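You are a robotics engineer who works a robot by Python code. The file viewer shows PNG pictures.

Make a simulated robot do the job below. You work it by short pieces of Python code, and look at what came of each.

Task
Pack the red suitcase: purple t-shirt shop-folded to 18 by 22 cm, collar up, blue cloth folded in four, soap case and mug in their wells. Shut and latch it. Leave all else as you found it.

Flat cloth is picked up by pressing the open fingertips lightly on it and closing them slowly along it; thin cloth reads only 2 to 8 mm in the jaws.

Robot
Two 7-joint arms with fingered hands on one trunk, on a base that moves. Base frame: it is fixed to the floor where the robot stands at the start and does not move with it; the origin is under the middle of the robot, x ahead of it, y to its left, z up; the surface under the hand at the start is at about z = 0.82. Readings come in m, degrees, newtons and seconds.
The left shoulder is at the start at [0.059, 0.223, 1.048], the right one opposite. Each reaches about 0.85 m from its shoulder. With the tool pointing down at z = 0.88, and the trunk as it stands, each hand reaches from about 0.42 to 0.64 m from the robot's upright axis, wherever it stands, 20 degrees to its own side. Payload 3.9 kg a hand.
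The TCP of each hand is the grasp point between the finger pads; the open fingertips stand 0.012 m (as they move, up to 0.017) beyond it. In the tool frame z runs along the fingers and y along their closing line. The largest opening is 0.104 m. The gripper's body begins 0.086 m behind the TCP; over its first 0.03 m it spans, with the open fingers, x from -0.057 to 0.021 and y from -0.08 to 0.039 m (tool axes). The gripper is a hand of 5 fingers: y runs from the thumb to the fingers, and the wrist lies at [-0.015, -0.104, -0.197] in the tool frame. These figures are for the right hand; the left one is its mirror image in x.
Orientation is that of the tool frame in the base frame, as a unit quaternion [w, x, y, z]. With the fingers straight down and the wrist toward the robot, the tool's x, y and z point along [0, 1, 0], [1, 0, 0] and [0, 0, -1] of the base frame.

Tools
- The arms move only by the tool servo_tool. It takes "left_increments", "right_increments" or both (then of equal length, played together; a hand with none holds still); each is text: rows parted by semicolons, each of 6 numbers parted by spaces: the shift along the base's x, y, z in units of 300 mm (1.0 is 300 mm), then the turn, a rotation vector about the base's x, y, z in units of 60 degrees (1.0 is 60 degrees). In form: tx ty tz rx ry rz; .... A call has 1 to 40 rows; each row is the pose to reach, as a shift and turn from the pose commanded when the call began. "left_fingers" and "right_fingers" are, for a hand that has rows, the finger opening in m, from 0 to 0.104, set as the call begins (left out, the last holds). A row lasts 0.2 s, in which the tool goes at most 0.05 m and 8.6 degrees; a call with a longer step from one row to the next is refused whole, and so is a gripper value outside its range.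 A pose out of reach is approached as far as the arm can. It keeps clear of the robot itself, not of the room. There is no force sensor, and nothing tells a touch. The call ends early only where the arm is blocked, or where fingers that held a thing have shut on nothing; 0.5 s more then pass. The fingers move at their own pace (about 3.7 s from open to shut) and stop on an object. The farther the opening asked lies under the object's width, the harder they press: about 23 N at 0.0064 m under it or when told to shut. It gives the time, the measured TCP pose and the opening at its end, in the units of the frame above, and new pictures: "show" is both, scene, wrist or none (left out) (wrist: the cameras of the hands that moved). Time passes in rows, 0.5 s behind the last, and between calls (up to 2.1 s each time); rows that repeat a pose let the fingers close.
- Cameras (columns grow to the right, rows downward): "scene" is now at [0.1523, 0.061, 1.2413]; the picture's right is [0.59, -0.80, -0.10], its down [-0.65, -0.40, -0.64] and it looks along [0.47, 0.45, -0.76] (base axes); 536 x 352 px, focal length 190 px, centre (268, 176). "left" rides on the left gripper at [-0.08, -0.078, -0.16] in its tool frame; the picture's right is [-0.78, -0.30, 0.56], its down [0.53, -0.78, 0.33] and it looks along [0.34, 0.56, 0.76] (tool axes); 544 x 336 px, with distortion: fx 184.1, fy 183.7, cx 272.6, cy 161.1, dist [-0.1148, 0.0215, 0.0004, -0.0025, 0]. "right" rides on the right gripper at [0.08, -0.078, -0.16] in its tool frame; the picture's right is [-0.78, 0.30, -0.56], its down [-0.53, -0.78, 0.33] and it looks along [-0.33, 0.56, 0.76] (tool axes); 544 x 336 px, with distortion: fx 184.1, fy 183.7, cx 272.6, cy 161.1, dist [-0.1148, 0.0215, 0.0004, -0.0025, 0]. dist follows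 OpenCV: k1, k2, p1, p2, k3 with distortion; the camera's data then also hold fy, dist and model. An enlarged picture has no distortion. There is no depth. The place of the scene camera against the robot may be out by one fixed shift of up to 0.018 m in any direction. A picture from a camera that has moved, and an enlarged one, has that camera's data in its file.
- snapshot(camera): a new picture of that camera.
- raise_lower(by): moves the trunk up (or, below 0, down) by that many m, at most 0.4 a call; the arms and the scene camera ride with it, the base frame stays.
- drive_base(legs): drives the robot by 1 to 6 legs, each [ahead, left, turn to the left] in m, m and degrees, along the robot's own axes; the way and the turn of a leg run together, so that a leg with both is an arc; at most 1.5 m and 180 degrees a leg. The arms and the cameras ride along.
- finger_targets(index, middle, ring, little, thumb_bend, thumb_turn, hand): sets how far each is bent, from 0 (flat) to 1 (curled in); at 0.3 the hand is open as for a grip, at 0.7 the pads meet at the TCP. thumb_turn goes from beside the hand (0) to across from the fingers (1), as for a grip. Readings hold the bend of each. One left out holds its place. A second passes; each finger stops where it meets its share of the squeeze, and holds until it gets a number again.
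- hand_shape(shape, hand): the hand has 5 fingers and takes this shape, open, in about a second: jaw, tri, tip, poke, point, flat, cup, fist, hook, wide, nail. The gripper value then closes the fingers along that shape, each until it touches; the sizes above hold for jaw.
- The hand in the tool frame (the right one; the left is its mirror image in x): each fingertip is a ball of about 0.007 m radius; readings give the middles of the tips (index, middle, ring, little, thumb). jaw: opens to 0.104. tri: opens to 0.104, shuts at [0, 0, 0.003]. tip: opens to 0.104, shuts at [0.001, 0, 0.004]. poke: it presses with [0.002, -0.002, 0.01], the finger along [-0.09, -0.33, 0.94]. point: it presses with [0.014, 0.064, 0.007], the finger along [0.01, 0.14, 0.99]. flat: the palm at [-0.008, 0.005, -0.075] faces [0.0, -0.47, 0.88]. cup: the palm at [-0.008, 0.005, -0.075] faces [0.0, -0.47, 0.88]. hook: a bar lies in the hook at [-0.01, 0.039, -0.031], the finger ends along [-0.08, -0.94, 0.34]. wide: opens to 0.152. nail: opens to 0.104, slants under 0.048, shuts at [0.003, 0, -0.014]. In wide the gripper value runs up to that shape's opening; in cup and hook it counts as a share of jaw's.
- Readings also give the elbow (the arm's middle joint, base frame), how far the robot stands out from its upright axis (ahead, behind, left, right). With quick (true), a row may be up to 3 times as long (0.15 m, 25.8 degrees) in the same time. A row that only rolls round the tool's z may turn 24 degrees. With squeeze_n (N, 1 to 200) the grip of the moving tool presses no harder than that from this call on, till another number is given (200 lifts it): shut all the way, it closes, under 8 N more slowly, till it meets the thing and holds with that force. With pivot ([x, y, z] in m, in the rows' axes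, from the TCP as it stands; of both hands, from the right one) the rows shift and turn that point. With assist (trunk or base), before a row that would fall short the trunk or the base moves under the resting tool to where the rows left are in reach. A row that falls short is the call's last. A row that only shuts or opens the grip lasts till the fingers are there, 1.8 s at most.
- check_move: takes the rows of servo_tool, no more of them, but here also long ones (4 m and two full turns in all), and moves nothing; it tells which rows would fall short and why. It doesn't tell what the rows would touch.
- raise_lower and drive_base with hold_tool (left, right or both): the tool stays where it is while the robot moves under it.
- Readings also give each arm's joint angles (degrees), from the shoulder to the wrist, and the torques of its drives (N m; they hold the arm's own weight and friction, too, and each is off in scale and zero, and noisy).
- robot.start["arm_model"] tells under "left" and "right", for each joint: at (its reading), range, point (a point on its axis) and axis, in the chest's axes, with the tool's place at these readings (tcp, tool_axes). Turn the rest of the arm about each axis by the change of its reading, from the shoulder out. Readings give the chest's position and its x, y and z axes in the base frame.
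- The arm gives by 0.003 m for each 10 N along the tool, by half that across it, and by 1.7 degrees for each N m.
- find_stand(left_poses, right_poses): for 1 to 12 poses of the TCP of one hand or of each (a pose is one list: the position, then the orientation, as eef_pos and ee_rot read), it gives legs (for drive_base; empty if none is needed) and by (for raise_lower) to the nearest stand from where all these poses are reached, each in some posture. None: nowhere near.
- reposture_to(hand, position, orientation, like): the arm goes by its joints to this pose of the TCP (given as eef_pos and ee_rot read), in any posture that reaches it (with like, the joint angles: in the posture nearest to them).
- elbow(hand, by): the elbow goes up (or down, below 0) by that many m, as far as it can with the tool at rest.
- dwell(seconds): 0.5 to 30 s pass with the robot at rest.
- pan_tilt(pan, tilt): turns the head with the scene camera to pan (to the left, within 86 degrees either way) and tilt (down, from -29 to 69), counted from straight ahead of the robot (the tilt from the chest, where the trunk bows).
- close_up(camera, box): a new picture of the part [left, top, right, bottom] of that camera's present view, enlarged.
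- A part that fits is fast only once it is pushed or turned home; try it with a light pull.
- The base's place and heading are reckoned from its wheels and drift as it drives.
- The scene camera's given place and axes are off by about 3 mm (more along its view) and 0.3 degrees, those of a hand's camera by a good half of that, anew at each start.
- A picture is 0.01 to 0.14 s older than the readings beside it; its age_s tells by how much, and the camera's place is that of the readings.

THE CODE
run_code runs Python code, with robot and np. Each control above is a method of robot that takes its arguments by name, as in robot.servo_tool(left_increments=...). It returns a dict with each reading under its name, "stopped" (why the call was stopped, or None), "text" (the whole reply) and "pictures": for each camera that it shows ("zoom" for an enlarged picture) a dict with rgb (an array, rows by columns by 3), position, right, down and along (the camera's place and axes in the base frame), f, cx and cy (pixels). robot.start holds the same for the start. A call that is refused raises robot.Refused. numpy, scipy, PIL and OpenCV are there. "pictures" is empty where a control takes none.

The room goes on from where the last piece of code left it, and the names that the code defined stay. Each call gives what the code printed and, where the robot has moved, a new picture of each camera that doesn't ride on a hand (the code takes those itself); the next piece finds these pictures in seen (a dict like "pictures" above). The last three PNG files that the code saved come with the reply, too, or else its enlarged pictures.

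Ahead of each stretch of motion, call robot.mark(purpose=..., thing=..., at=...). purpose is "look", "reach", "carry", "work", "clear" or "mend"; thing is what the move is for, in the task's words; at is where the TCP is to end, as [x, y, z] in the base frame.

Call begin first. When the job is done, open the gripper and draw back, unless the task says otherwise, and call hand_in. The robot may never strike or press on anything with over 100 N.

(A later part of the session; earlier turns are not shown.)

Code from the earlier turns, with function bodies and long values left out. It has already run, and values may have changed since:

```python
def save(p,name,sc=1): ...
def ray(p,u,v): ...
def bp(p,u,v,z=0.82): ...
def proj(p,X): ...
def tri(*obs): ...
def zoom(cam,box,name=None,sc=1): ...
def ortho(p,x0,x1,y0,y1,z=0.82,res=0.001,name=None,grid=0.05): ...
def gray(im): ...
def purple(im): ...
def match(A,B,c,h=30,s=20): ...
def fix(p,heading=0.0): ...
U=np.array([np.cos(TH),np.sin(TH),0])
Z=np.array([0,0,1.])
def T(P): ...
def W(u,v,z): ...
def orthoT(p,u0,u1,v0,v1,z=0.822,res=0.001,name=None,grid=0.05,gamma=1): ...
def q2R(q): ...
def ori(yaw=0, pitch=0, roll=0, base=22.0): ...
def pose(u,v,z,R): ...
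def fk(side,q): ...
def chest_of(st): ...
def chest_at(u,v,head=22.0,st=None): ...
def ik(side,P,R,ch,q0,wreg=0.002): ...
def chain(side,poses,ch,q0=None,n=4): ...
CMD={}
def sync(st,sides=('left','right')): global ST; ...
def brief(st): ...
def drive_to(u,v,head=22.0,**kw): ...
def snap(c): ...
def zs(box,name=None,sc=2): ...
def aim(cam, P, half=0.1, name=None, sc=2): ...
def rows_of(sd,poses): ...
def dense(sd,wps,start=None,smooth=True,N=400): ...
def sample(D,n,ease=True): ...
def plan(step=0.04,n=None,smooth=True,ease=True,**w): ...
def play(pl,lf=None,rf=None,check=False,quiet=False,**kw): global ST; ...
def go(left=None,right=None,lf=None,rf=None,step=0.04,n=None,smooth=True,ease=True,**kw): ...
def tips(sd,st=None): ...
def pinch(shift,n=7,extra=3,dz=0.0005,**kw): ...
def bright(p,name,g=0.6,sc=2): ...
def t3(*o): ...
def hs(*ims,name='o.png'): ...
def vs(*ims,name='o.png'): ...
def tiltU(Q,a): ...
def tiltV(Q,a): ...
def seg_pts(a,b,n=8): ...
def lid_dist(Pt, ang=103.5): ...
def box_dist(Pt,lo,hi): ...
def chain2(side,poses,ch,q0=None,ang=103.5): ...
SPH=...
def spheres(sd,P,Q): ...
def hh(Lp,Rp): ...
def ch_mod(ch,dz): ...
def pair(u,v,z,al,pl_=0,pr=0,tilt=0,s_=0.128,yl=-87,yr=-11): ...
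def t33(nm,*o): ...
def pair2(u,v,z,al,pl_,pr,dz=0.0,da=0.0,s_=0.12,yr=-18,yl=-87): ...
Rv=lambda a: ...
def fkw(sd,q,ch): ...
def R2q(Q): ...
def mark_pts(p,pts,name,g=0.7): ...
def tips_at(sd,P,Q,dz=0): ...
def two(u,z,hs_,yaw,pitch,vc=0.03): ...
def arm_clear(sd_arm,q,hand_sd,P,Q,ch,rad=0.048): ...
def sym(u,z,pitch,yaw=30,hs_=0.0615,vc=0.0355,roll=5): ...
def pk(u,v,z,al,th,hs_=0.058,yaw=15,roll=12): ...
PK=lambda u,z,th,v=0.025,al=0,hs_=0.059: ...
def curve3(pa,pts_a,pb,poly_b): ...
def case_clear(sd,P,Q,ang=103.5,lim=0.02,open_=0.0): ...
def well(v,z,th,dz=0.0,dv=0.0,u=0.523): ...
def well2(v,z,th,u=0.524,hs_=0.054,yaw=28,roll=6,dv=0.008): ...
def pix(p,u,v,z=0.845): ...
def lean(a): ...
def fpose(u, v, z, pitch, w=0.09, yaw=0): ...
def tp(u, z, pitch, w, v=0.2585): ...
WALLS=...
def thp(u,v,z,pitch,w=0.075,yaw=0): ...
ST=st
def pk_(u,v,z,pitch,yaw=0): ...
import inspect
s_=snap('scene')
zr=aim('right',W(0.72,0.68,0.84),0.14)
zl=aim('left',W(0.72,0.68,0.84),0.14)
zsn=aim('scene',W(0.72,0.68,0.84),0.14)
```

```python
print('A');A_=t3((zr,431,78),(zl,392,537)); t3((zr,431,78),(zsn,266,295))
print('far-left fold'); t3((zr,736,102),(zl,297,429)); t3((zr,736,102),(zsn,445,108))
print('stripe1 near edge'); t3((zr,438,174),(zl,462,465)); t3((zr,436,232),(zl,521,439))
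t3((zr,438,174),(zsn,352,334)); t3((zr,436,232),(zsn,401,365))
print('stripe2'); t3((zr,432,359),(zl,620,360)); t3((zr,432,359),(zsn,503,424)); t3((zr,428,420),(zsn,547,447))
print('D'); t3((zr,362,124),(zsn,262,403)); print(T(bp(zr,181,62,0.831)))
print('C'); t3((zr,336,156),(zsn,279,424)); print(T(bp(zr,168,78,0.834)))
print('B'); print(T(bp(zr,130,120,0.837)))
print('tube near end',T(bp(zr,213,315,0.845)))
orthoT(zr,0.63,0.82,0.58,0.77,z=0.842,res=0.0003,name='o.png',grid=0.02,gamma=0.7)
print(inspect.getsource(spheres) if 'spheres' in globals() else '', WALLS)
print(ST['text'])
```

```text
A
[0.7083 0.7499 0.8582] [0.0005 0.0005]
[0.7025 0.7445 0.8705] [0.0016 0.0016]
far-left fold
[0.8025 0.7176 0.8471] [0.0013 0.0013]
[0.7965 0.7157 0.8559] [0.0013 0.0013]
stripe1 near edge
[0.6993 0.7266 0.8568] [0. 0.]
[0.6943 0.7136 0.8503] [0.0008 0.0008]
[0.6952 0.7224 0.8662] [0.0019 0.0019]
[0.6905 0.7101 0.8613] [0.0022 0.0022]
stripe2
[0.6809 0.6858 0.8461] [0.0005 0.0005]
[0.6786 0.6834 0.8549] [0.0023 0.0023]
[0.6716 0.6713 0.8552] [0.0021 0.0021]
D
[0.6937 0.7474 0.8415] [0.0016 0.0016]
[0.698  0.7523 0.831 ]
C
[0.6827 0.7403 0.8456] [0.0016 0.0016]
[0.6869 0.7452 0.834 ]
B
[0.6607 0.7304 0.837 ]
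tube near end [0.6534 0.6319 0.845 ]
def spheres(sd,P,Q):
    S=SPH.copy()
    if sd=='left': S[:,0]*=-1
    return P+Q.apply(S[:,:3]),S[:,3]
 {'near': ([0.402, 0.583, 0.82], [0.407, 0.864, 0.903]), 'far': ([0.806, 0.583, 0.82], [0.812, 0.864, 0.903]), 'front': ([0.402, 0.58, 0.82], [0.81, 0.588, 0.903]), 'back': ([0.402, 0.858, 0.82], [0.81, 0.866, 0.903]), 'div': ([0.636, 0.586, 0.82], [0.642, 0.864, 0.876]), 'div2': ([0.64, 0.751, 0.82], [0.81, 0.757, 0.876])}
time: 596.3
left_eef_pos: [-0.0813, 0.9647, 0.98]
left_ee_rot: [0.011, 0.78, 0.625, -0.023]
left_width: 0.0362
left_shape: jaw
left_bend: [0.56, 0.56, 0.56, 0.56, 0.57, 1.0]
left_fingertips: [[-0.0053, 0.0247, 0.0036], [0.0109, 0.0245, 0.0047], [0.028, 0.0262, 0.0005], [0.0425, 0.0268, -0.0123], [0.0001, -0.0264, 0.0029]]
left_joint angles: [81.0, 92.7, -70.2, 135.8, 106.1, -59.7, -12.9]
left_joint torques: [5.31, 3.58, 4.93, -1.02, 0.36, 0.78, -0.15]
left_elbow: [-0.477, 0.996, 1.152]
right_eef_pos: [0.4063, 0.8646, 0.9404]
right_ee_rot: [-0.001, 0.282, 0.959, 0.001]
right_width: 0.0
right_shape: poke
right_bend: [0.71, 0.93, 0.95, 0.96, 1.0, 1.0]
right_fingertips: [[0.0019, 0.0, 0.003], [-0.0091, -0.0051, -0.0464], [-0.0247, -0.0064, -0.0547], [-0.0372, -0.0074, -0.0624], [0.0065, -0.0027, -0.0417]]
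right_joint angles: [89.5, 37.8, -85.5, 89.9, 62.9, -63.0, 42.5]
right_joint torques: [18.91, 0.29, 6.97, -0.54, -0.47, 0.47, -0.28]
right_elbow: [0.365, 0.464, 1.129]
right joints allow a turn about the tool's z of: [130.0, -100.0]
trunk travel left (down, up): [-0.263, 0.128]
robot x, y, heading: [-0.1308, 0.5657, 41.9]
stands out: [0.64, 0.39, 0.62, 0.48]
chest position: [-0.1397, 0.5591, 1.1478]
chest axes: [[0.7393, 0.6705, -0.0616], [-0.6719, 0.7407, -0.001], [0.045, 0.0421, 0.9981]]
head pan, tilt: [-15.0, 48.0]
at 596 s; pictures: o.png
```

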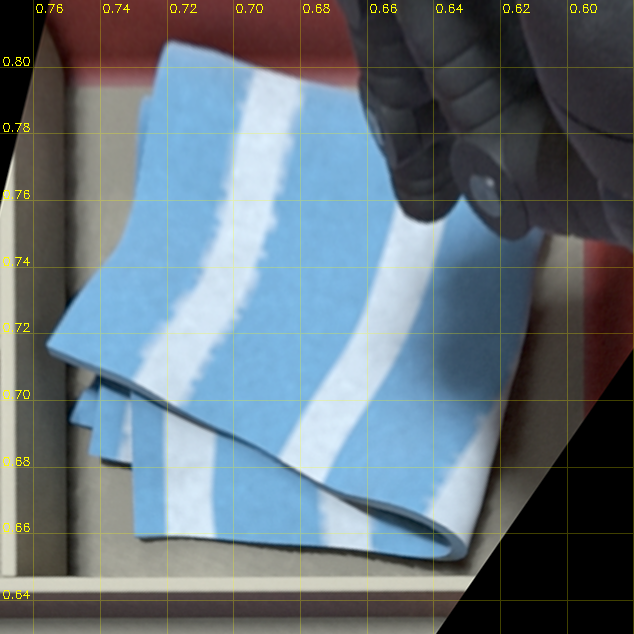

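```python
print(SPH)
ch=chest_at(0.0906,0.5735,41.9)
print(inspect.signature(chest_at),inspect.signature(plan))
for yaw,pitch in [(0,10),(0,20),(-15,10),(-15,20),(-25,15),(15,15)]:
    d=np.array([np.cos(np.radians(yaw)),np.sin(np.radians(yaw))])
    e=np.array([0.699,0.727])
    a=e-0.016*d;b=e+0.002*d
    p0=thp(a[0],a[1],0.8465,pitch,0.034,yaw);p1=thp(b[0],b[1],0.8465,pitch,0.034,yaw)
    p2=(W(0.683,0.722,0.853),ori(yaw,0))
    print(yaw,pitch,T(p0[0]).round(3),case_clear('right',*p0,open_=0.034),case_clear('right',*p1,open_=0.034),case_clear('right',*p2))
    chain2('right',[p0,p1,p2],ch)
```

```text
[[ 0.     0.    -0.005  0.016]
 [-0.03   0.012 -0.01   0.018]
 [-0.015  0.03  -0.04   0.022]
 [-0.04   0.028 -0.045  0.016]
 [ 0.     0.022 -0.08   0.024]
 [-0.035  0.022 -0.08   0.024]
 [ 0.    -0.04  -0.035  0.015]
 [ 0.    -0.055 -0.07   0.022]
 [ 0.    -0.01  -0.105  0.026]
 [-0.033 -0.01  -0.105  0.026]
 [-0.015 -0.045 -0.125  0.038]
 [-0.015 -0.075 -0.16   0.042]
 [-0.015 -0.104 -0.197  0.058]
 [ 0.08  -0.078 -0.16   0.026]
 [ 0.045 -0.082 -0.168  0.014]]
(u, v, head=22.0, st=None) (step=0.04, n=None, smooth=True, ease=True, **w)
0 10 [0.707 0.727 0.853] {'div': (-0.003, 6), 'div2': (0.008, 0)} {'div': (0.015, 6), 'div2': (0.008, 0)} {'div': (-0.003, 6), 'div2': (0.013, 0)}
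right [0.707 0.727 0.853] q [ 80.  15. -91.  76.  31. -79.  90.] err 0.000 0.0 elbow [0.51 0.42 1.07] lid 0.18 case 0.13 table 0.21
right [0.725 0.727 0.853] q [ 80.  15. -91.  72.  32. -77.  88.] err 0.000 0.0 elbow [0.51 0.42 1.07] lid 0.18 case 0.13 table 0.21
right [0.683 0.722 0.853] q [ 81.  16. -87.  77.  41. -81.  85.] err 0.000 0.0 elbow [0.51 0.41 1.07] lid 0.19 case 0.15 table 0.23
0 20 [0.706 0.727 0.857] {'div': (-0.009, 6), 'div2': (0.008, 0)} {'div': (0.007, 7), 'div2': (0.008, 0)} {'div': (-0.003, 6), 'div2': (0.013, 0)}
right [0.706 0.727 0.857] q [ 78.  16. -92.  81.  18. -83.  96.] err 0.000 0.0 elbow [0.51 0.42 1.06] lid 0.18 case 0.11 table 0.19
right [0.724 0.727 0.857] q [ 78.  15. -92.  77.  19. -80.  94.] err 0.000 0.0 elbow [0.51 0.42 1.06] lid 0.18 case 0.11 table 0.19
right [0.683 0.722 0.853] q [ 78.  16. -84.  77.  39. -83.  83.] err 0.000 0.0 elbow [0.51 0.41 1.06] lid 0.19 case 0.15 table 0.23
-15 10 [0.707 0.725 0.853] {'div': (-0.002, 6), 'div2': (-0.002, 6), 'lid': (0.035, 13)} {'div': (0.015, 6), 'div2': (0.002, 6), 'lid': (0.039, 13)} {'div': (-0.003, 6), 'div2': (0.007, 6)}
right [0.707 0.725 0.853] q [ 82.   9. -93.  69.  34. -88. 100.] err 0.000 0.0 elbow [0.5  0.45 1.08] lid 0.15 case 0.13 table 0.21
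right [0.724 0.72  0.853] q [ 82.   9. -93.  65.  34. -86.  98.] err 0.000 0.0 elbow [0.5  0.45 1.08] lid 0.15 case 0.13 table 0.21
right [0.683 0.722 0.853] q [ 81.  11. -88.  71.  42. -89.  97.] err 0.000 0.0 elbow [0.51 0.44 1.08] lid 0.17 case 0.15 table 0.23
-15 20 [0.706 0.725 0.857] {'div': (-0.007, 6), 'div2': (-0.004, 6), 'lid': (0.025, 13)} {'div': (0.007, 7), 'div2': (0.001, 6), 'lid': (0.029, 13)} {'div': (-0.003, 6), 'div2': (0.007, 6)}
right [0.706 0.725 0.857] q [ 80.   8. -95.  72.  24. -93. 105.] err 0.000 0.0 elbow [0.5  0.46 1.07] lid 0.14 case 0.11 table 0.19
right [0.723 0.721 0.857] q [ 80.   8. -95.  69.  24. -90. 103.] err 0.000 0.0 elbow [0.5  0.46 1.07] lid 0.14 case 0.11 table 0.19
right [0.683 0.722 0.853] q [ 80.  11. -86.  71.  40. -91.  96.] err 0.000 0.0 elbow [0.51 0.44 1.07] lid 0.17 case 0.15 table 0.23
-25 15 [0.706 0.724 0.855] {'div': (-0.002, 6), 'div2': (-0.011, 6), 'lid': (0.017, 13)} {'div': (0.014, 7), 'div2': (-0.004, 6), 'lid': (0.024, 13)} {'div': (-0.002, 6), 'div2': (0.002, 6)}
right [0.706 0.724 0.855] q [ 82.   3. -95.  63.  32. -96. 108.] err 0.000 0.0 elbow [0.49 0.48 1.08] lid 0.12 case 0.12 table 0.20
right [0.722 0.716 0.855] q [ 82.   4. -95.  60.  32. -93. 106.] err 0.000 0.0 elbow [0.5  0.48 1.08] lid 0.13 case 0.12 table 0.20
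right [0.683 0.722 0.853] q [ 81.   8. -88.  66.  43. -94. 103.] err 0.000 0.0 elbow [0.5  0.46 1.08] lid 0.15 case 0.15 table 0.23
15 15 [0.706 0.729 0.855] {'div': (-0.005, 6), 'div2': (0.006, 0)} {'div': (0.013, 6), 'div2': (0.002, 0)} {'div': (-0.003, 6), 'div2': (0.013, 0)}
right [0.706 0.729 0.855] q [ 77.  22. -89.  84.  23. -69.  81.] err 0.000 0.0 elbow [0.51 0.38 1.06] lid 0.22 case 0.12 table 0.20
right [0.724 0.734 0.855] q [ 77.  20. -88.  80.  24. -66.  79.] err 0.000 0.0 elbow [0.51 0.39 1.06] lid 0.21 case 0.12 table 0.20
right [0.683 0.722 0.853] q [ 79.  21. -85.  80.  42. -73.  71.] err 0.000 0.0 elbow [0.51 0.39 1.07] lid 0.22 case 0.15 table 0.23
at 596 s; pictures: none, as the robot has not moved
```

```python
p0=thp(0.685,0.726,0.8465,5,0.034,0)
robot.mark(purpose='mend',thing='blue cloth, top corner',at=[float(x) for x in p0[0]])
st=robot.hand_shape(shape='jaw',hand='right');ST=st
pa=(p0[0]+Z*0.05,p0[1]);pb=(p0[0]+Z*0.012,p0[1])
go(None,[pa,pb],rf=0.034,n=13)
print(tips('right'))
zr=aim('right',W(0.705,0.72,0.85),0.08); bright(zr,'zr.png',0.7)
zl=aim('left',W(0.705,0.72,0.855),0.07); bright(zl,'zl.png',0.7)
zsn=aim('scene',W(0.705,0.72,0.855),0.08); bright(zsn,'zs.png',0.7)
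```

```text
t 600.4 stopped None base [-0.1308, 0.5657, 41.9] T [0.0906 0.5735] chest [0.0798 0.5714 1.1485]
  left [0.2861 0.9251 0.9799] err [ 0.1283 -0.4833  0.3   ] ang 0.0 w 0.0362 elbow [-0.07  1.1   1.15] q [81.0, 92.6, -70.3, 135.8, 105.9, -59.7, -12.8]
  right [0.7102 0.7254 0.8631] err [ 0.5273 -0.6431  0.2295] ang 0.2 w 0.0349 elbow [0.51 0.42 1.09] q [83.7, 15.9, -92.1, 74.5, 39.8, -77.5, 87.2]
[[0.7347 0.731  0.8618]
 [0.7347 0.7138 0.8609]
 [0.7353 0.6971 0.8638]
 [0.7364 0.682  0.8769]
 [0.686  0.7251 0.8577]]
at 600 s; pictures: scene, zr.png, zl.png, zs.png
```

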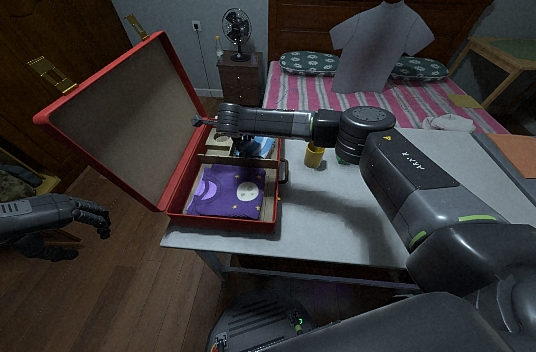

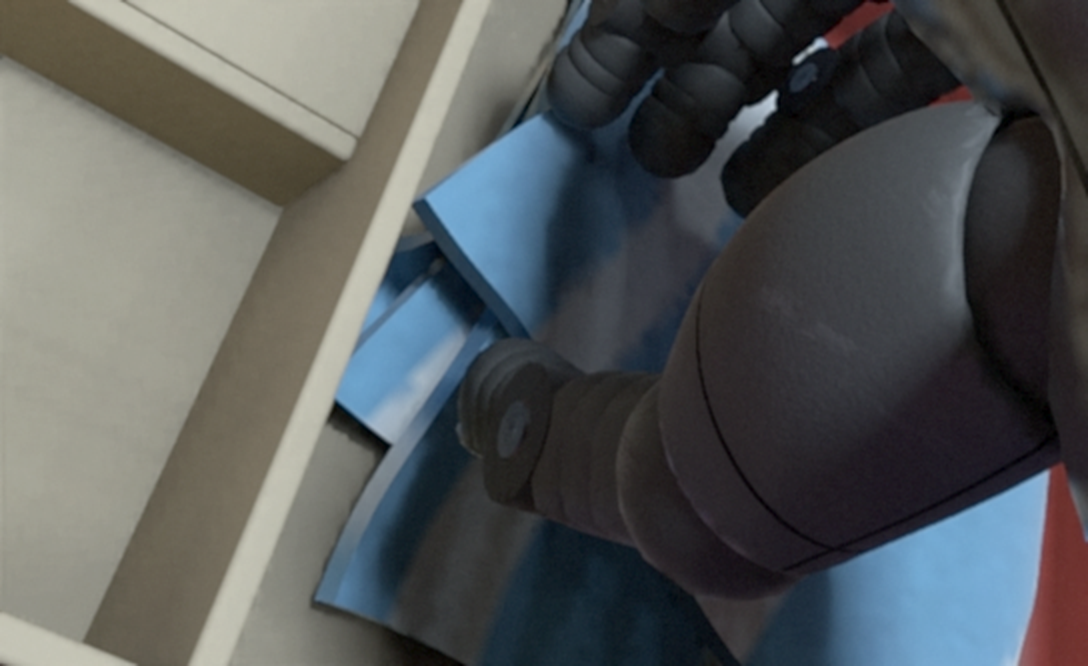

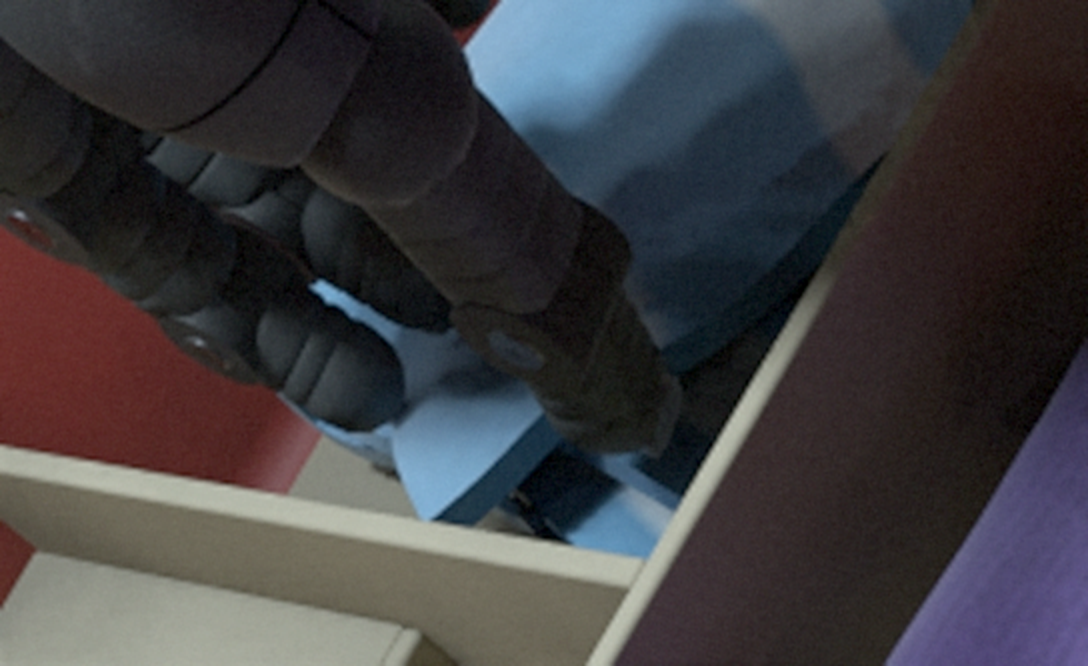

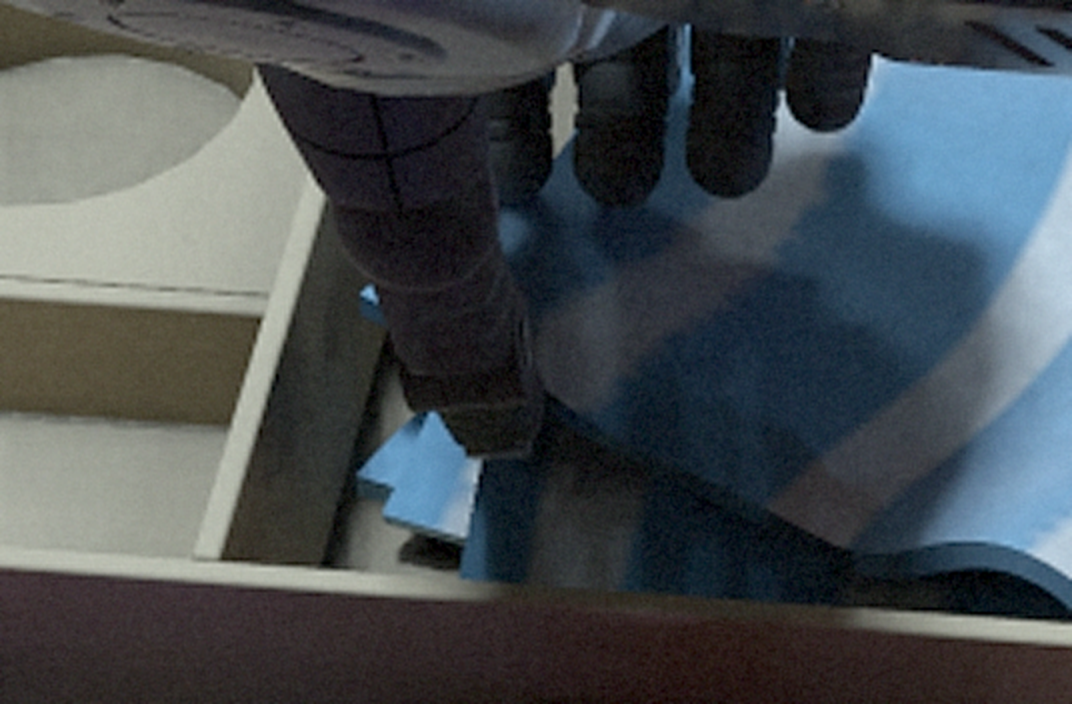

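```python
P,Q=CMD['right']
pg=thp(0.693,0.725,0.846,5,0.034,0)
robot.mark(purpose='mend',thing='blue cloth, top corner',at=[float(x) for x in pg[0]])
go(None,[(P-Z*0.0115,Q),pg],n=4,quiet=True)
pinch({'right':U*0.002},n=6,extra=3,dz=0.001)
print(tips('right'))
zr=aim('right',W(0.705,0.72,0.85),0.08); bright(zr,'zr.png',0.7)
zl=aim('left',W(0.705,0.72,0.855),0.07); bright(zl,'zl.png',0.7)
zsn=aim('scene',W(0.705,0.72,0.855),0.08); bright(zsn,'zs.png',0.7)
```

```text
t 605.3 stopped None base [-0.1308, 0.5657, 41.9] T [0.0906 0.5735] chest [0.0795 0.5713 1.1485]
  left [0.2859 0.9251 0.98  ] err [-0.0946 -0.5011  0.4   ] ang 0.0 w 0.0362 elbow [-0.07  1.1   1.15] q [81.0, 92.6, -70.3, 135.8, 105.9, -59.7, -12.8]
  right [0.7195 0.7252 0.8526] err [-0.2627  0.195   1.2295] ang 0.2 w 0.0 elbow [0.51 0.42 1.09] q [82.6, 15.2, -92.1, 71.6, 39.2, -75.3, 86.0]
[[0.7256 0.73   0.8478]
 [0.7269 0.7137 0.8482]
 [0.7196 0.6969 0.8513]
 [0.7207 0.6826 0.8649]
 [0.7069 0.7251 0.8485]]
at 605 s; pictures: scene, zr.png, zl.png, zs.png
```

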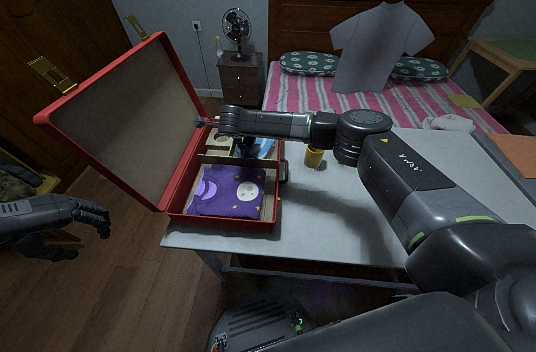

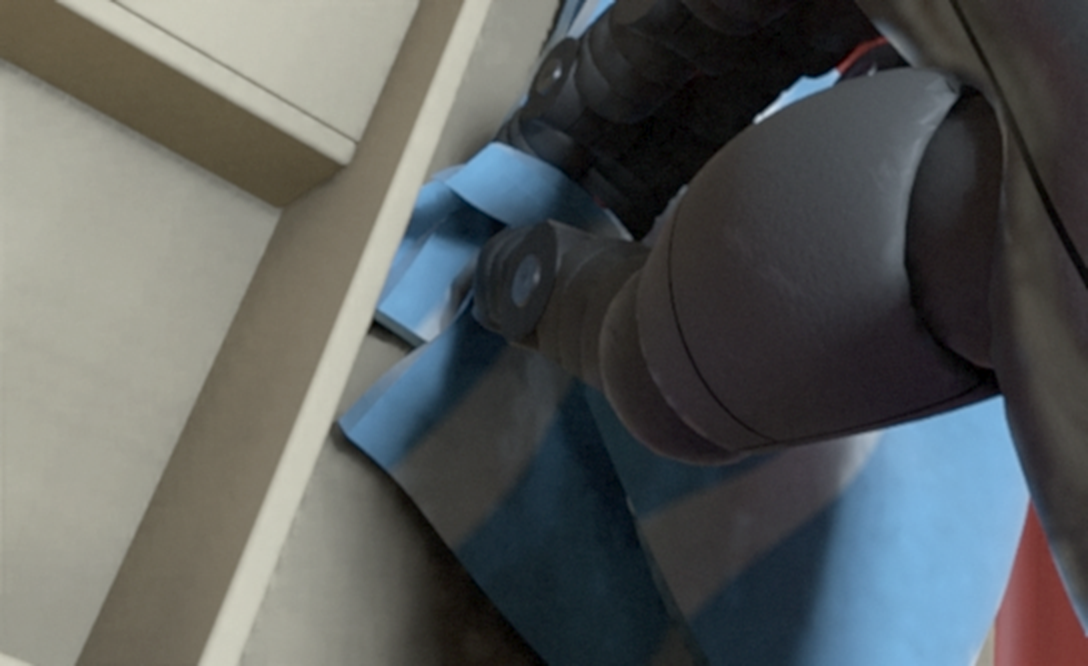

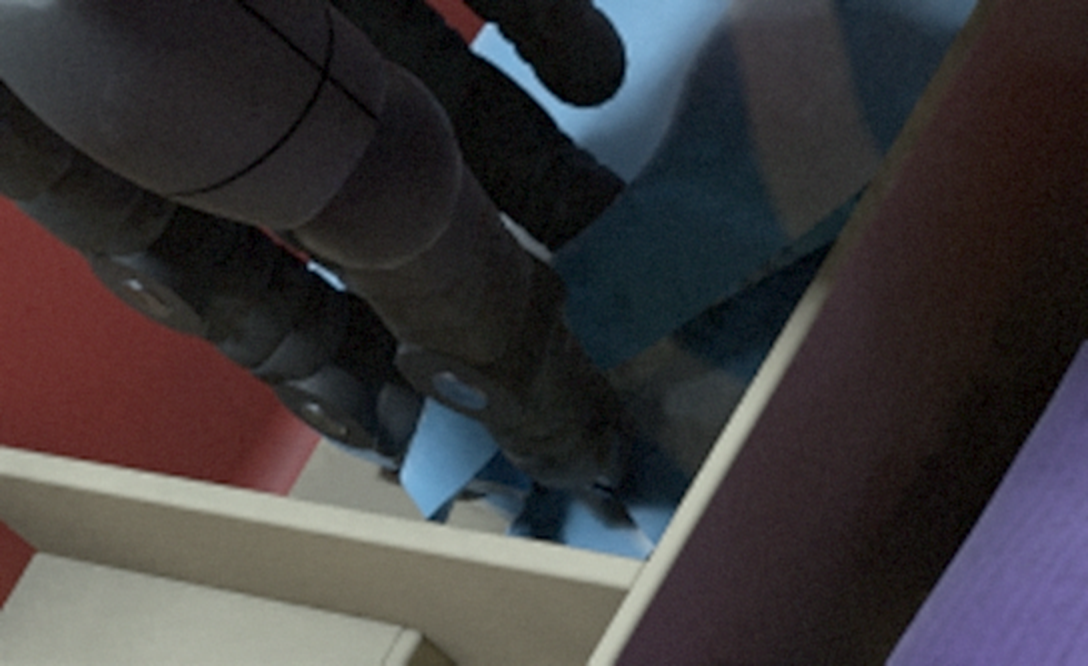

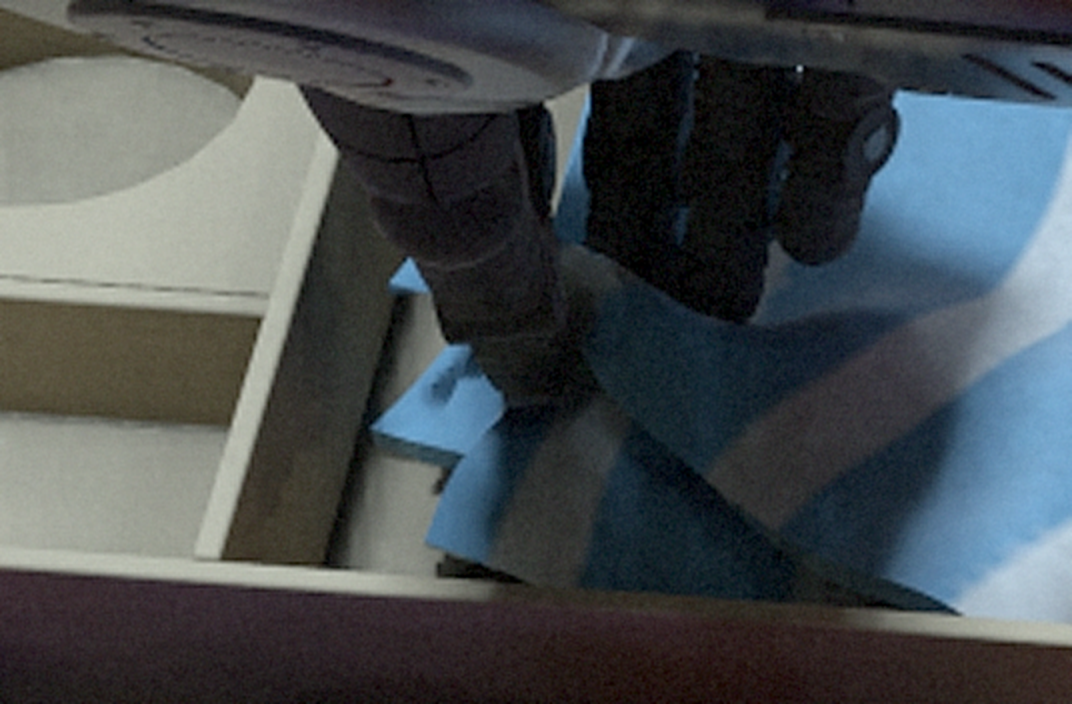

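```python
print('B'); t3((zr,339,423),(zsn,428,541)); print(T(bp(zr,339/2,423/2,0.84)))
print('C?'); t3((zr,376,310),(zsn,372,428)); print(T(bp(zr,376/2,310/2,0.835)))
print('A'); t3((zr,444,182),(zl,427,518)); t3((zr,444,182),(zsn,388,286))
zr2=aim('right',W(0.71,0.69,0.85),0.15); bright(zr2,'zr.png',0.55)
zs2=aim('scene',W(0.71,0.69,0.85),0.15); bright(zs2,'zs.png',0.55)
zl2=aim('left',W(0.71,0.69,0.85),0.12); bright(zl2,'zl.png',0.55)
```

```text
B
[0.6859 0.7363 0.8323] [0.0027 0.0027]
[0.6813 0.7413 0.84  ]
C?
[0.6964 0.7438 0.8461] [0.0009 0.0009]
[0.7003 0.7403 0.835 ]
A
[0.7148 0.7454 0.853 ] [0.001 0.001]
[0.7149 0.7444 0.8562] [0.0018 0.0018]
at 605 s; pictures: zr.png, zs.png, zl.png
```

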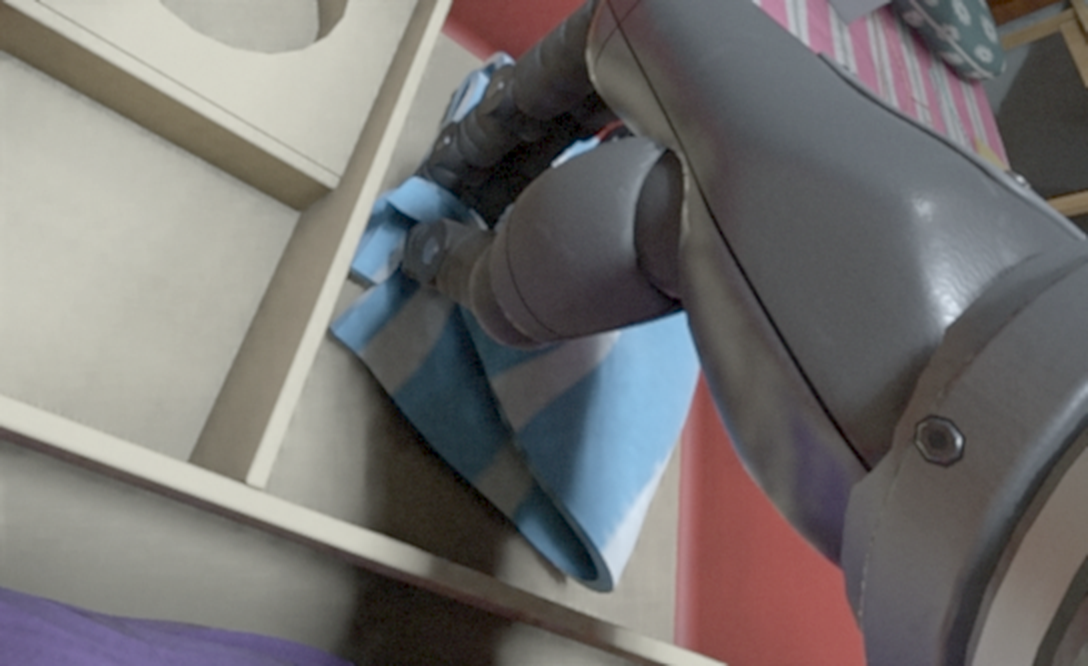

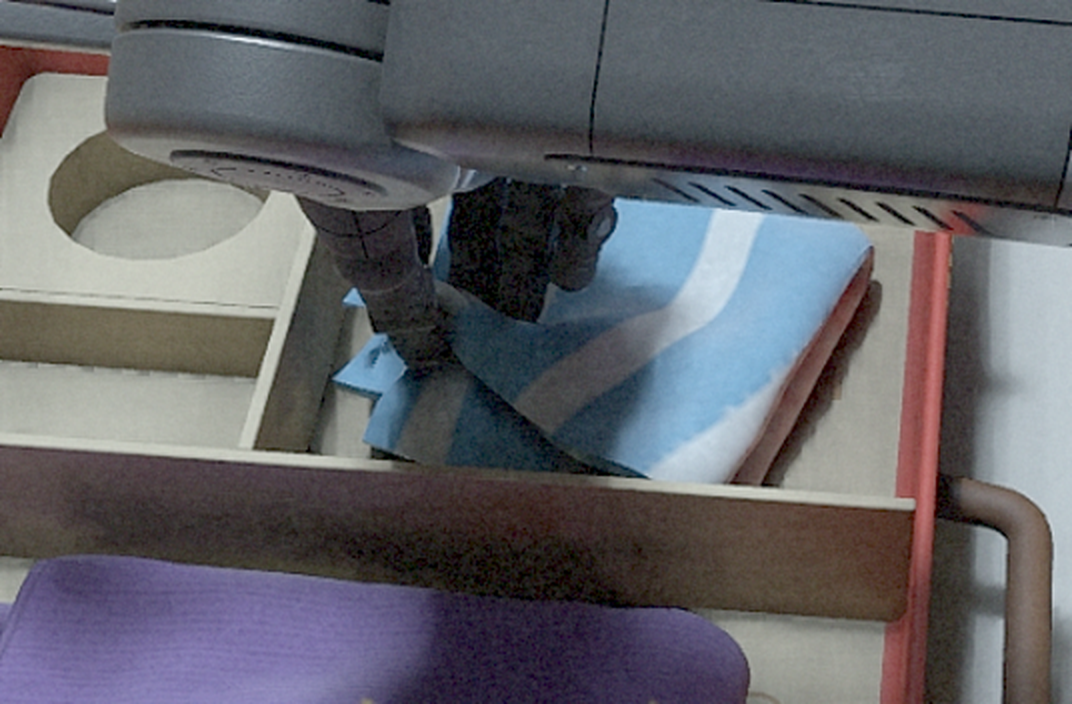

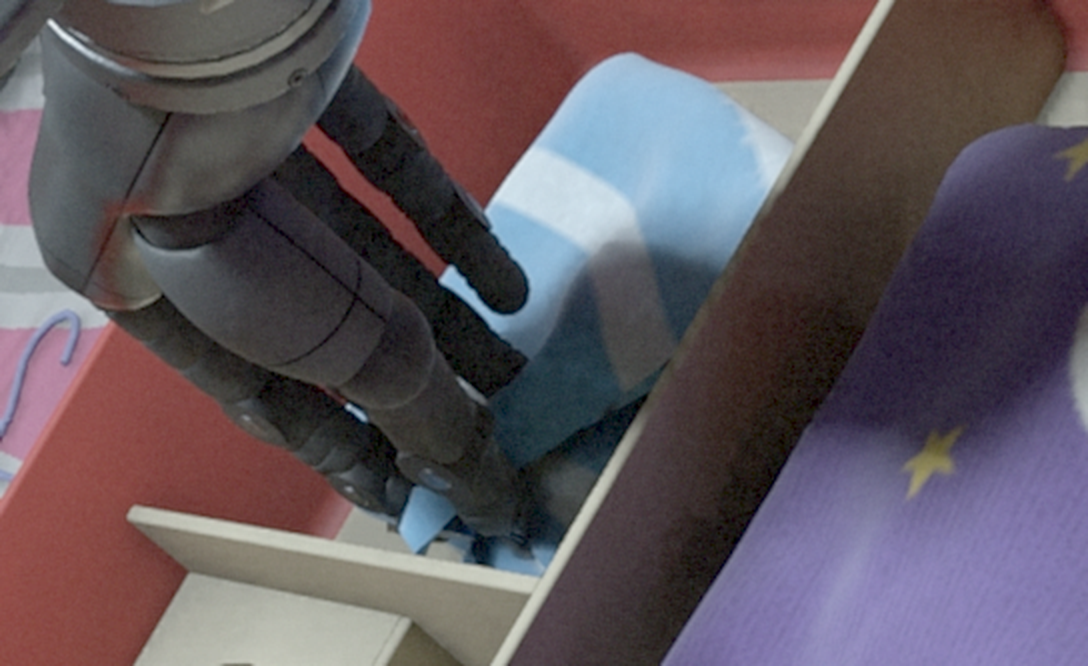

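```python
p1=(W(0.716,0.724,0.866),ori(0,3));p2=(W(0.697,0.722,0.872),ori(0,0))
robot.mark(purpose='mend',thing='blue cloth, top corner',at=[float(x) for x in p2[0]])
go(None,[p1,p2],n=6)
def look3(P=(0.71,0.69,0.85),h=0.13,g=0.55):
    global zr,zl,zsn
    zr=aim('right',W(*P),h); bright(zr,'zr.png',g)
    zsn=aim('scene',W(*P),h); bright(zsn,'zs.png',g)
    zl=aim('left',W(*P),h*0.85); bright(zl,'zl.png',g)
look3()
```

```text
t 607.0 stopped None base [-0.1308, 0.5657, 41.9] T [0.0906 0.5735] chest [0.0798 0.5713 1.1485]
  left [0.2861 0.9251 0.9799] err [ 0.1283 -0.4833  0.3   ] ang 0.0 w 0.0362 elbow [-0.07  1.1   1.15] q [81.0, 92.6, -70.3, 135.8, 105.9, -59.7, -12.8]
  right [0.6974 0.7218 0.8728] err [ 0.378  -0.1824  0.8   ] ang 0.1 w 0.0 elbow [0.52 0.41 1.1 ] q [84.1, 16.6, -89.1, 75.2, 44.9, -80.3, 83.7]
at 607 s; pictures: scene, zr.png, zs.png, zl.png
```

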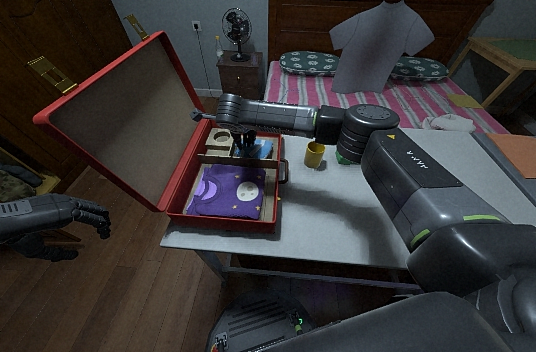

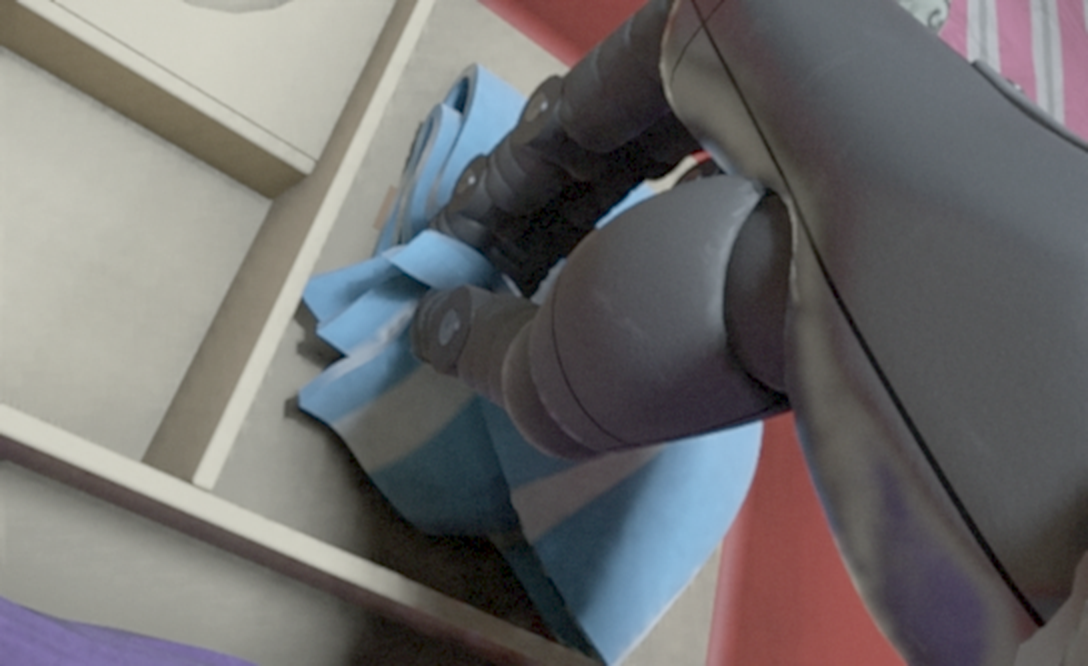

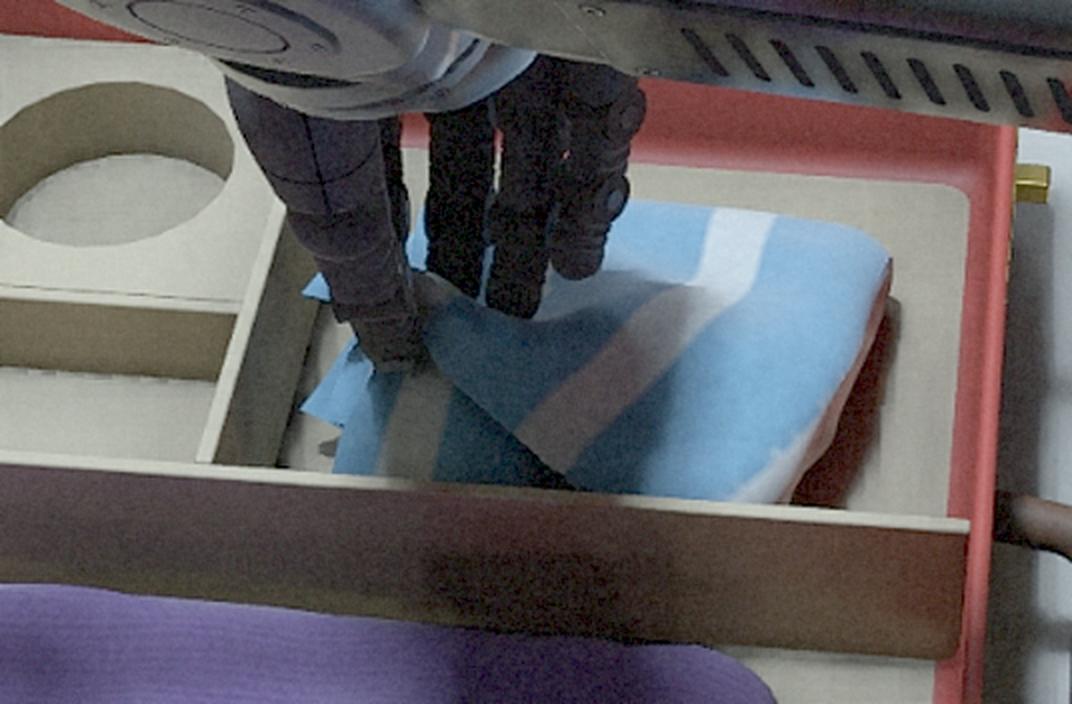

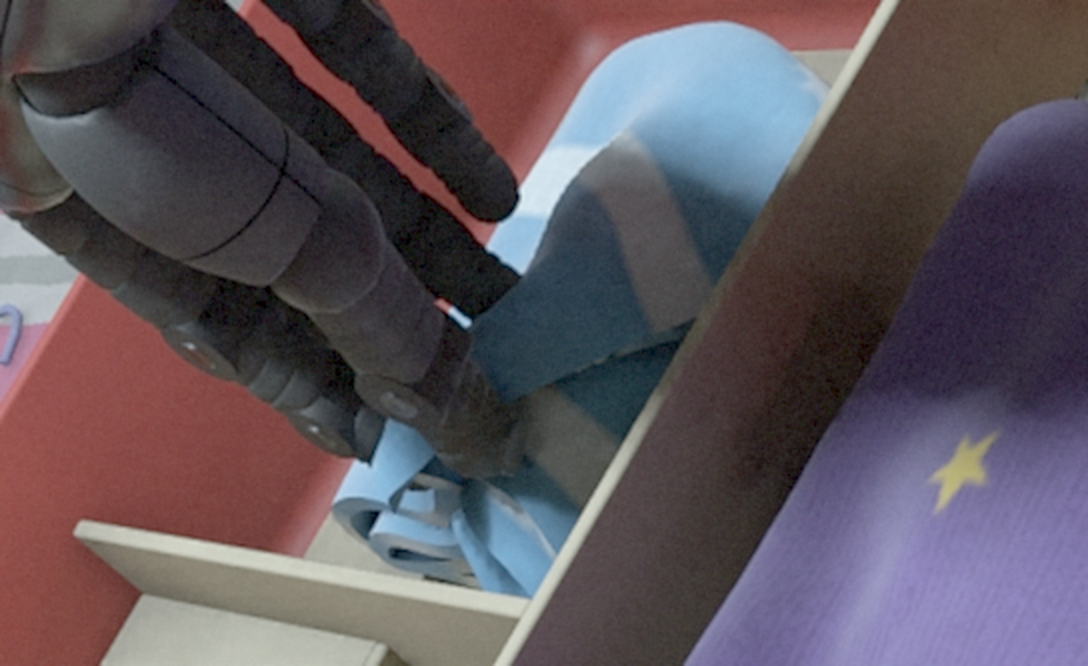

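```python
zl=aim('left',W(0.71,0.73,0.85),0.055); bright(zl,'zl.png',0.55)
zr=aim('right',W(0.70,0.73,0.85),0.07); bright(zr,'zr.png',0.55)
print(tips('right'))
```

```text
[[0.7031 0.7266 0.8675]
 [0.7031 0.7094 0.868 ]
 [0.6973 0.6935 0.8716]
 [0.6995 0.6792 0.8852]
 [0.6845 0.7217 0.8698]]
at 607 s; pictures: zl.png, zr.png
```

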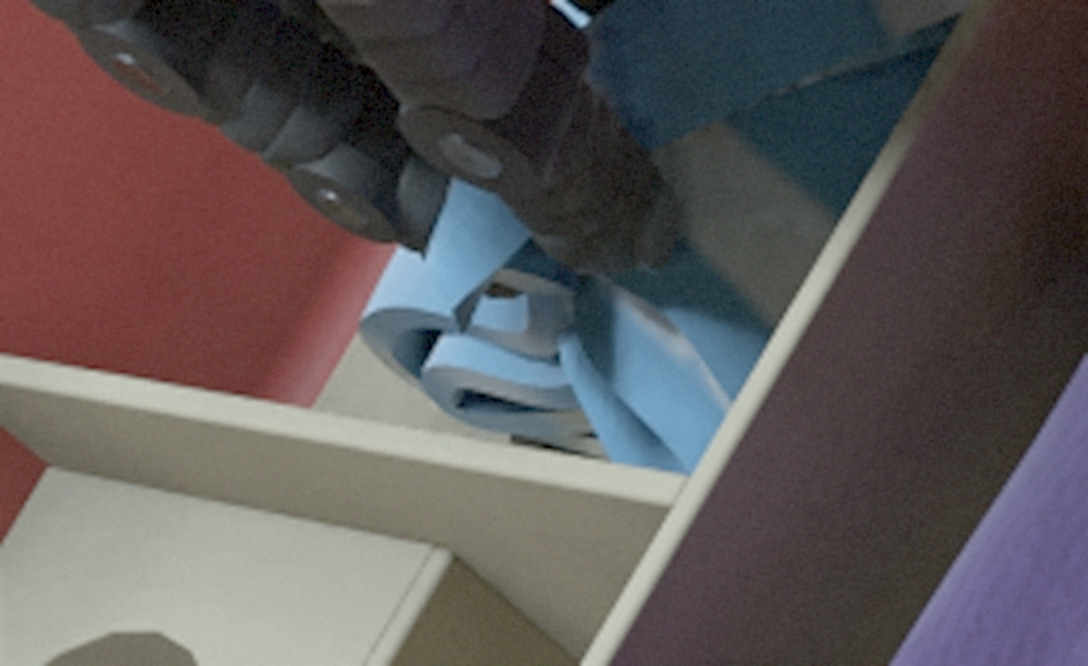

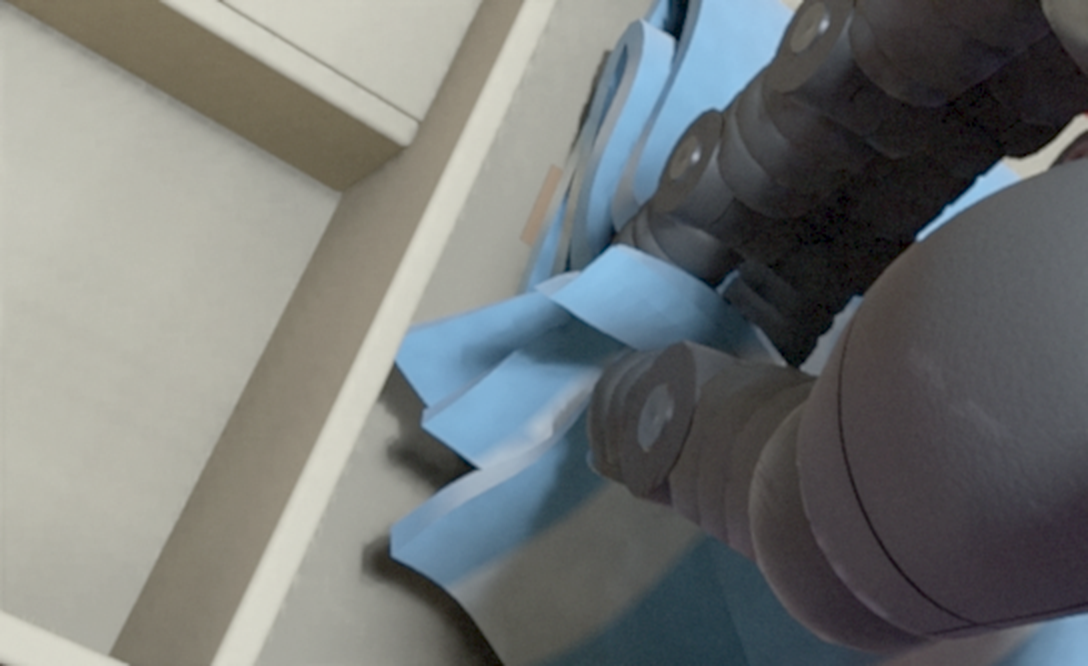

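```python
p1=(W(0.704,0.722,0.853),ori(0,0))
robot.mark(purpose='mend',thing='blue cloth',at=[float(x) for x in p1[0]])
go(None,[p1],n=5,quiet=True)
p2=(W(0.703,0.722,0.858),ori(0,0));p3=(W(0.700,0.715,0.90),ori(8,0))
robot.mark(purpose='clear',thing='blue cloth',at=[float(x) for x in p3[0]])
rows=[(p1[0]+(p2[0]-p1[0])*k/4,p1[1]) for k in range(1,5)]
CMD_=CMD['right'];CMD['right']=p2;pl=plan(n=5,right=[p3])['right'];CMD['right']=CMD_
play({'right':rows+pl},rf=0.026)
look3()
```

```text
t 611.0 stopped None base [-0.1308, 0.5657, 41.9] T [0.0906 0.5735] chest [0.0802 0.5714 1.1473]
  left [0.2861 0.9251 0.9799] err [ 0.1283 -0.4833  0.3   ] ang 0.0 w 0.0362 elbow [-0.07  1.1   1.15] q [81.1, 92.7, -70.1, 135.8, 106.1, -59.8, -12.8]
  right [0.7003 0.7148 0.9007] err [ 0.2692 -0.1746  0.7   ] ang 0.2 w 0.0256 elbow [0.52 0.39 1.11] q [86.8, 20.5, -88.0, 79.0, 48.3, -77.3, 75.5]
at 611 s; pictures: scene, zr.png, zs.png, zl.png
```

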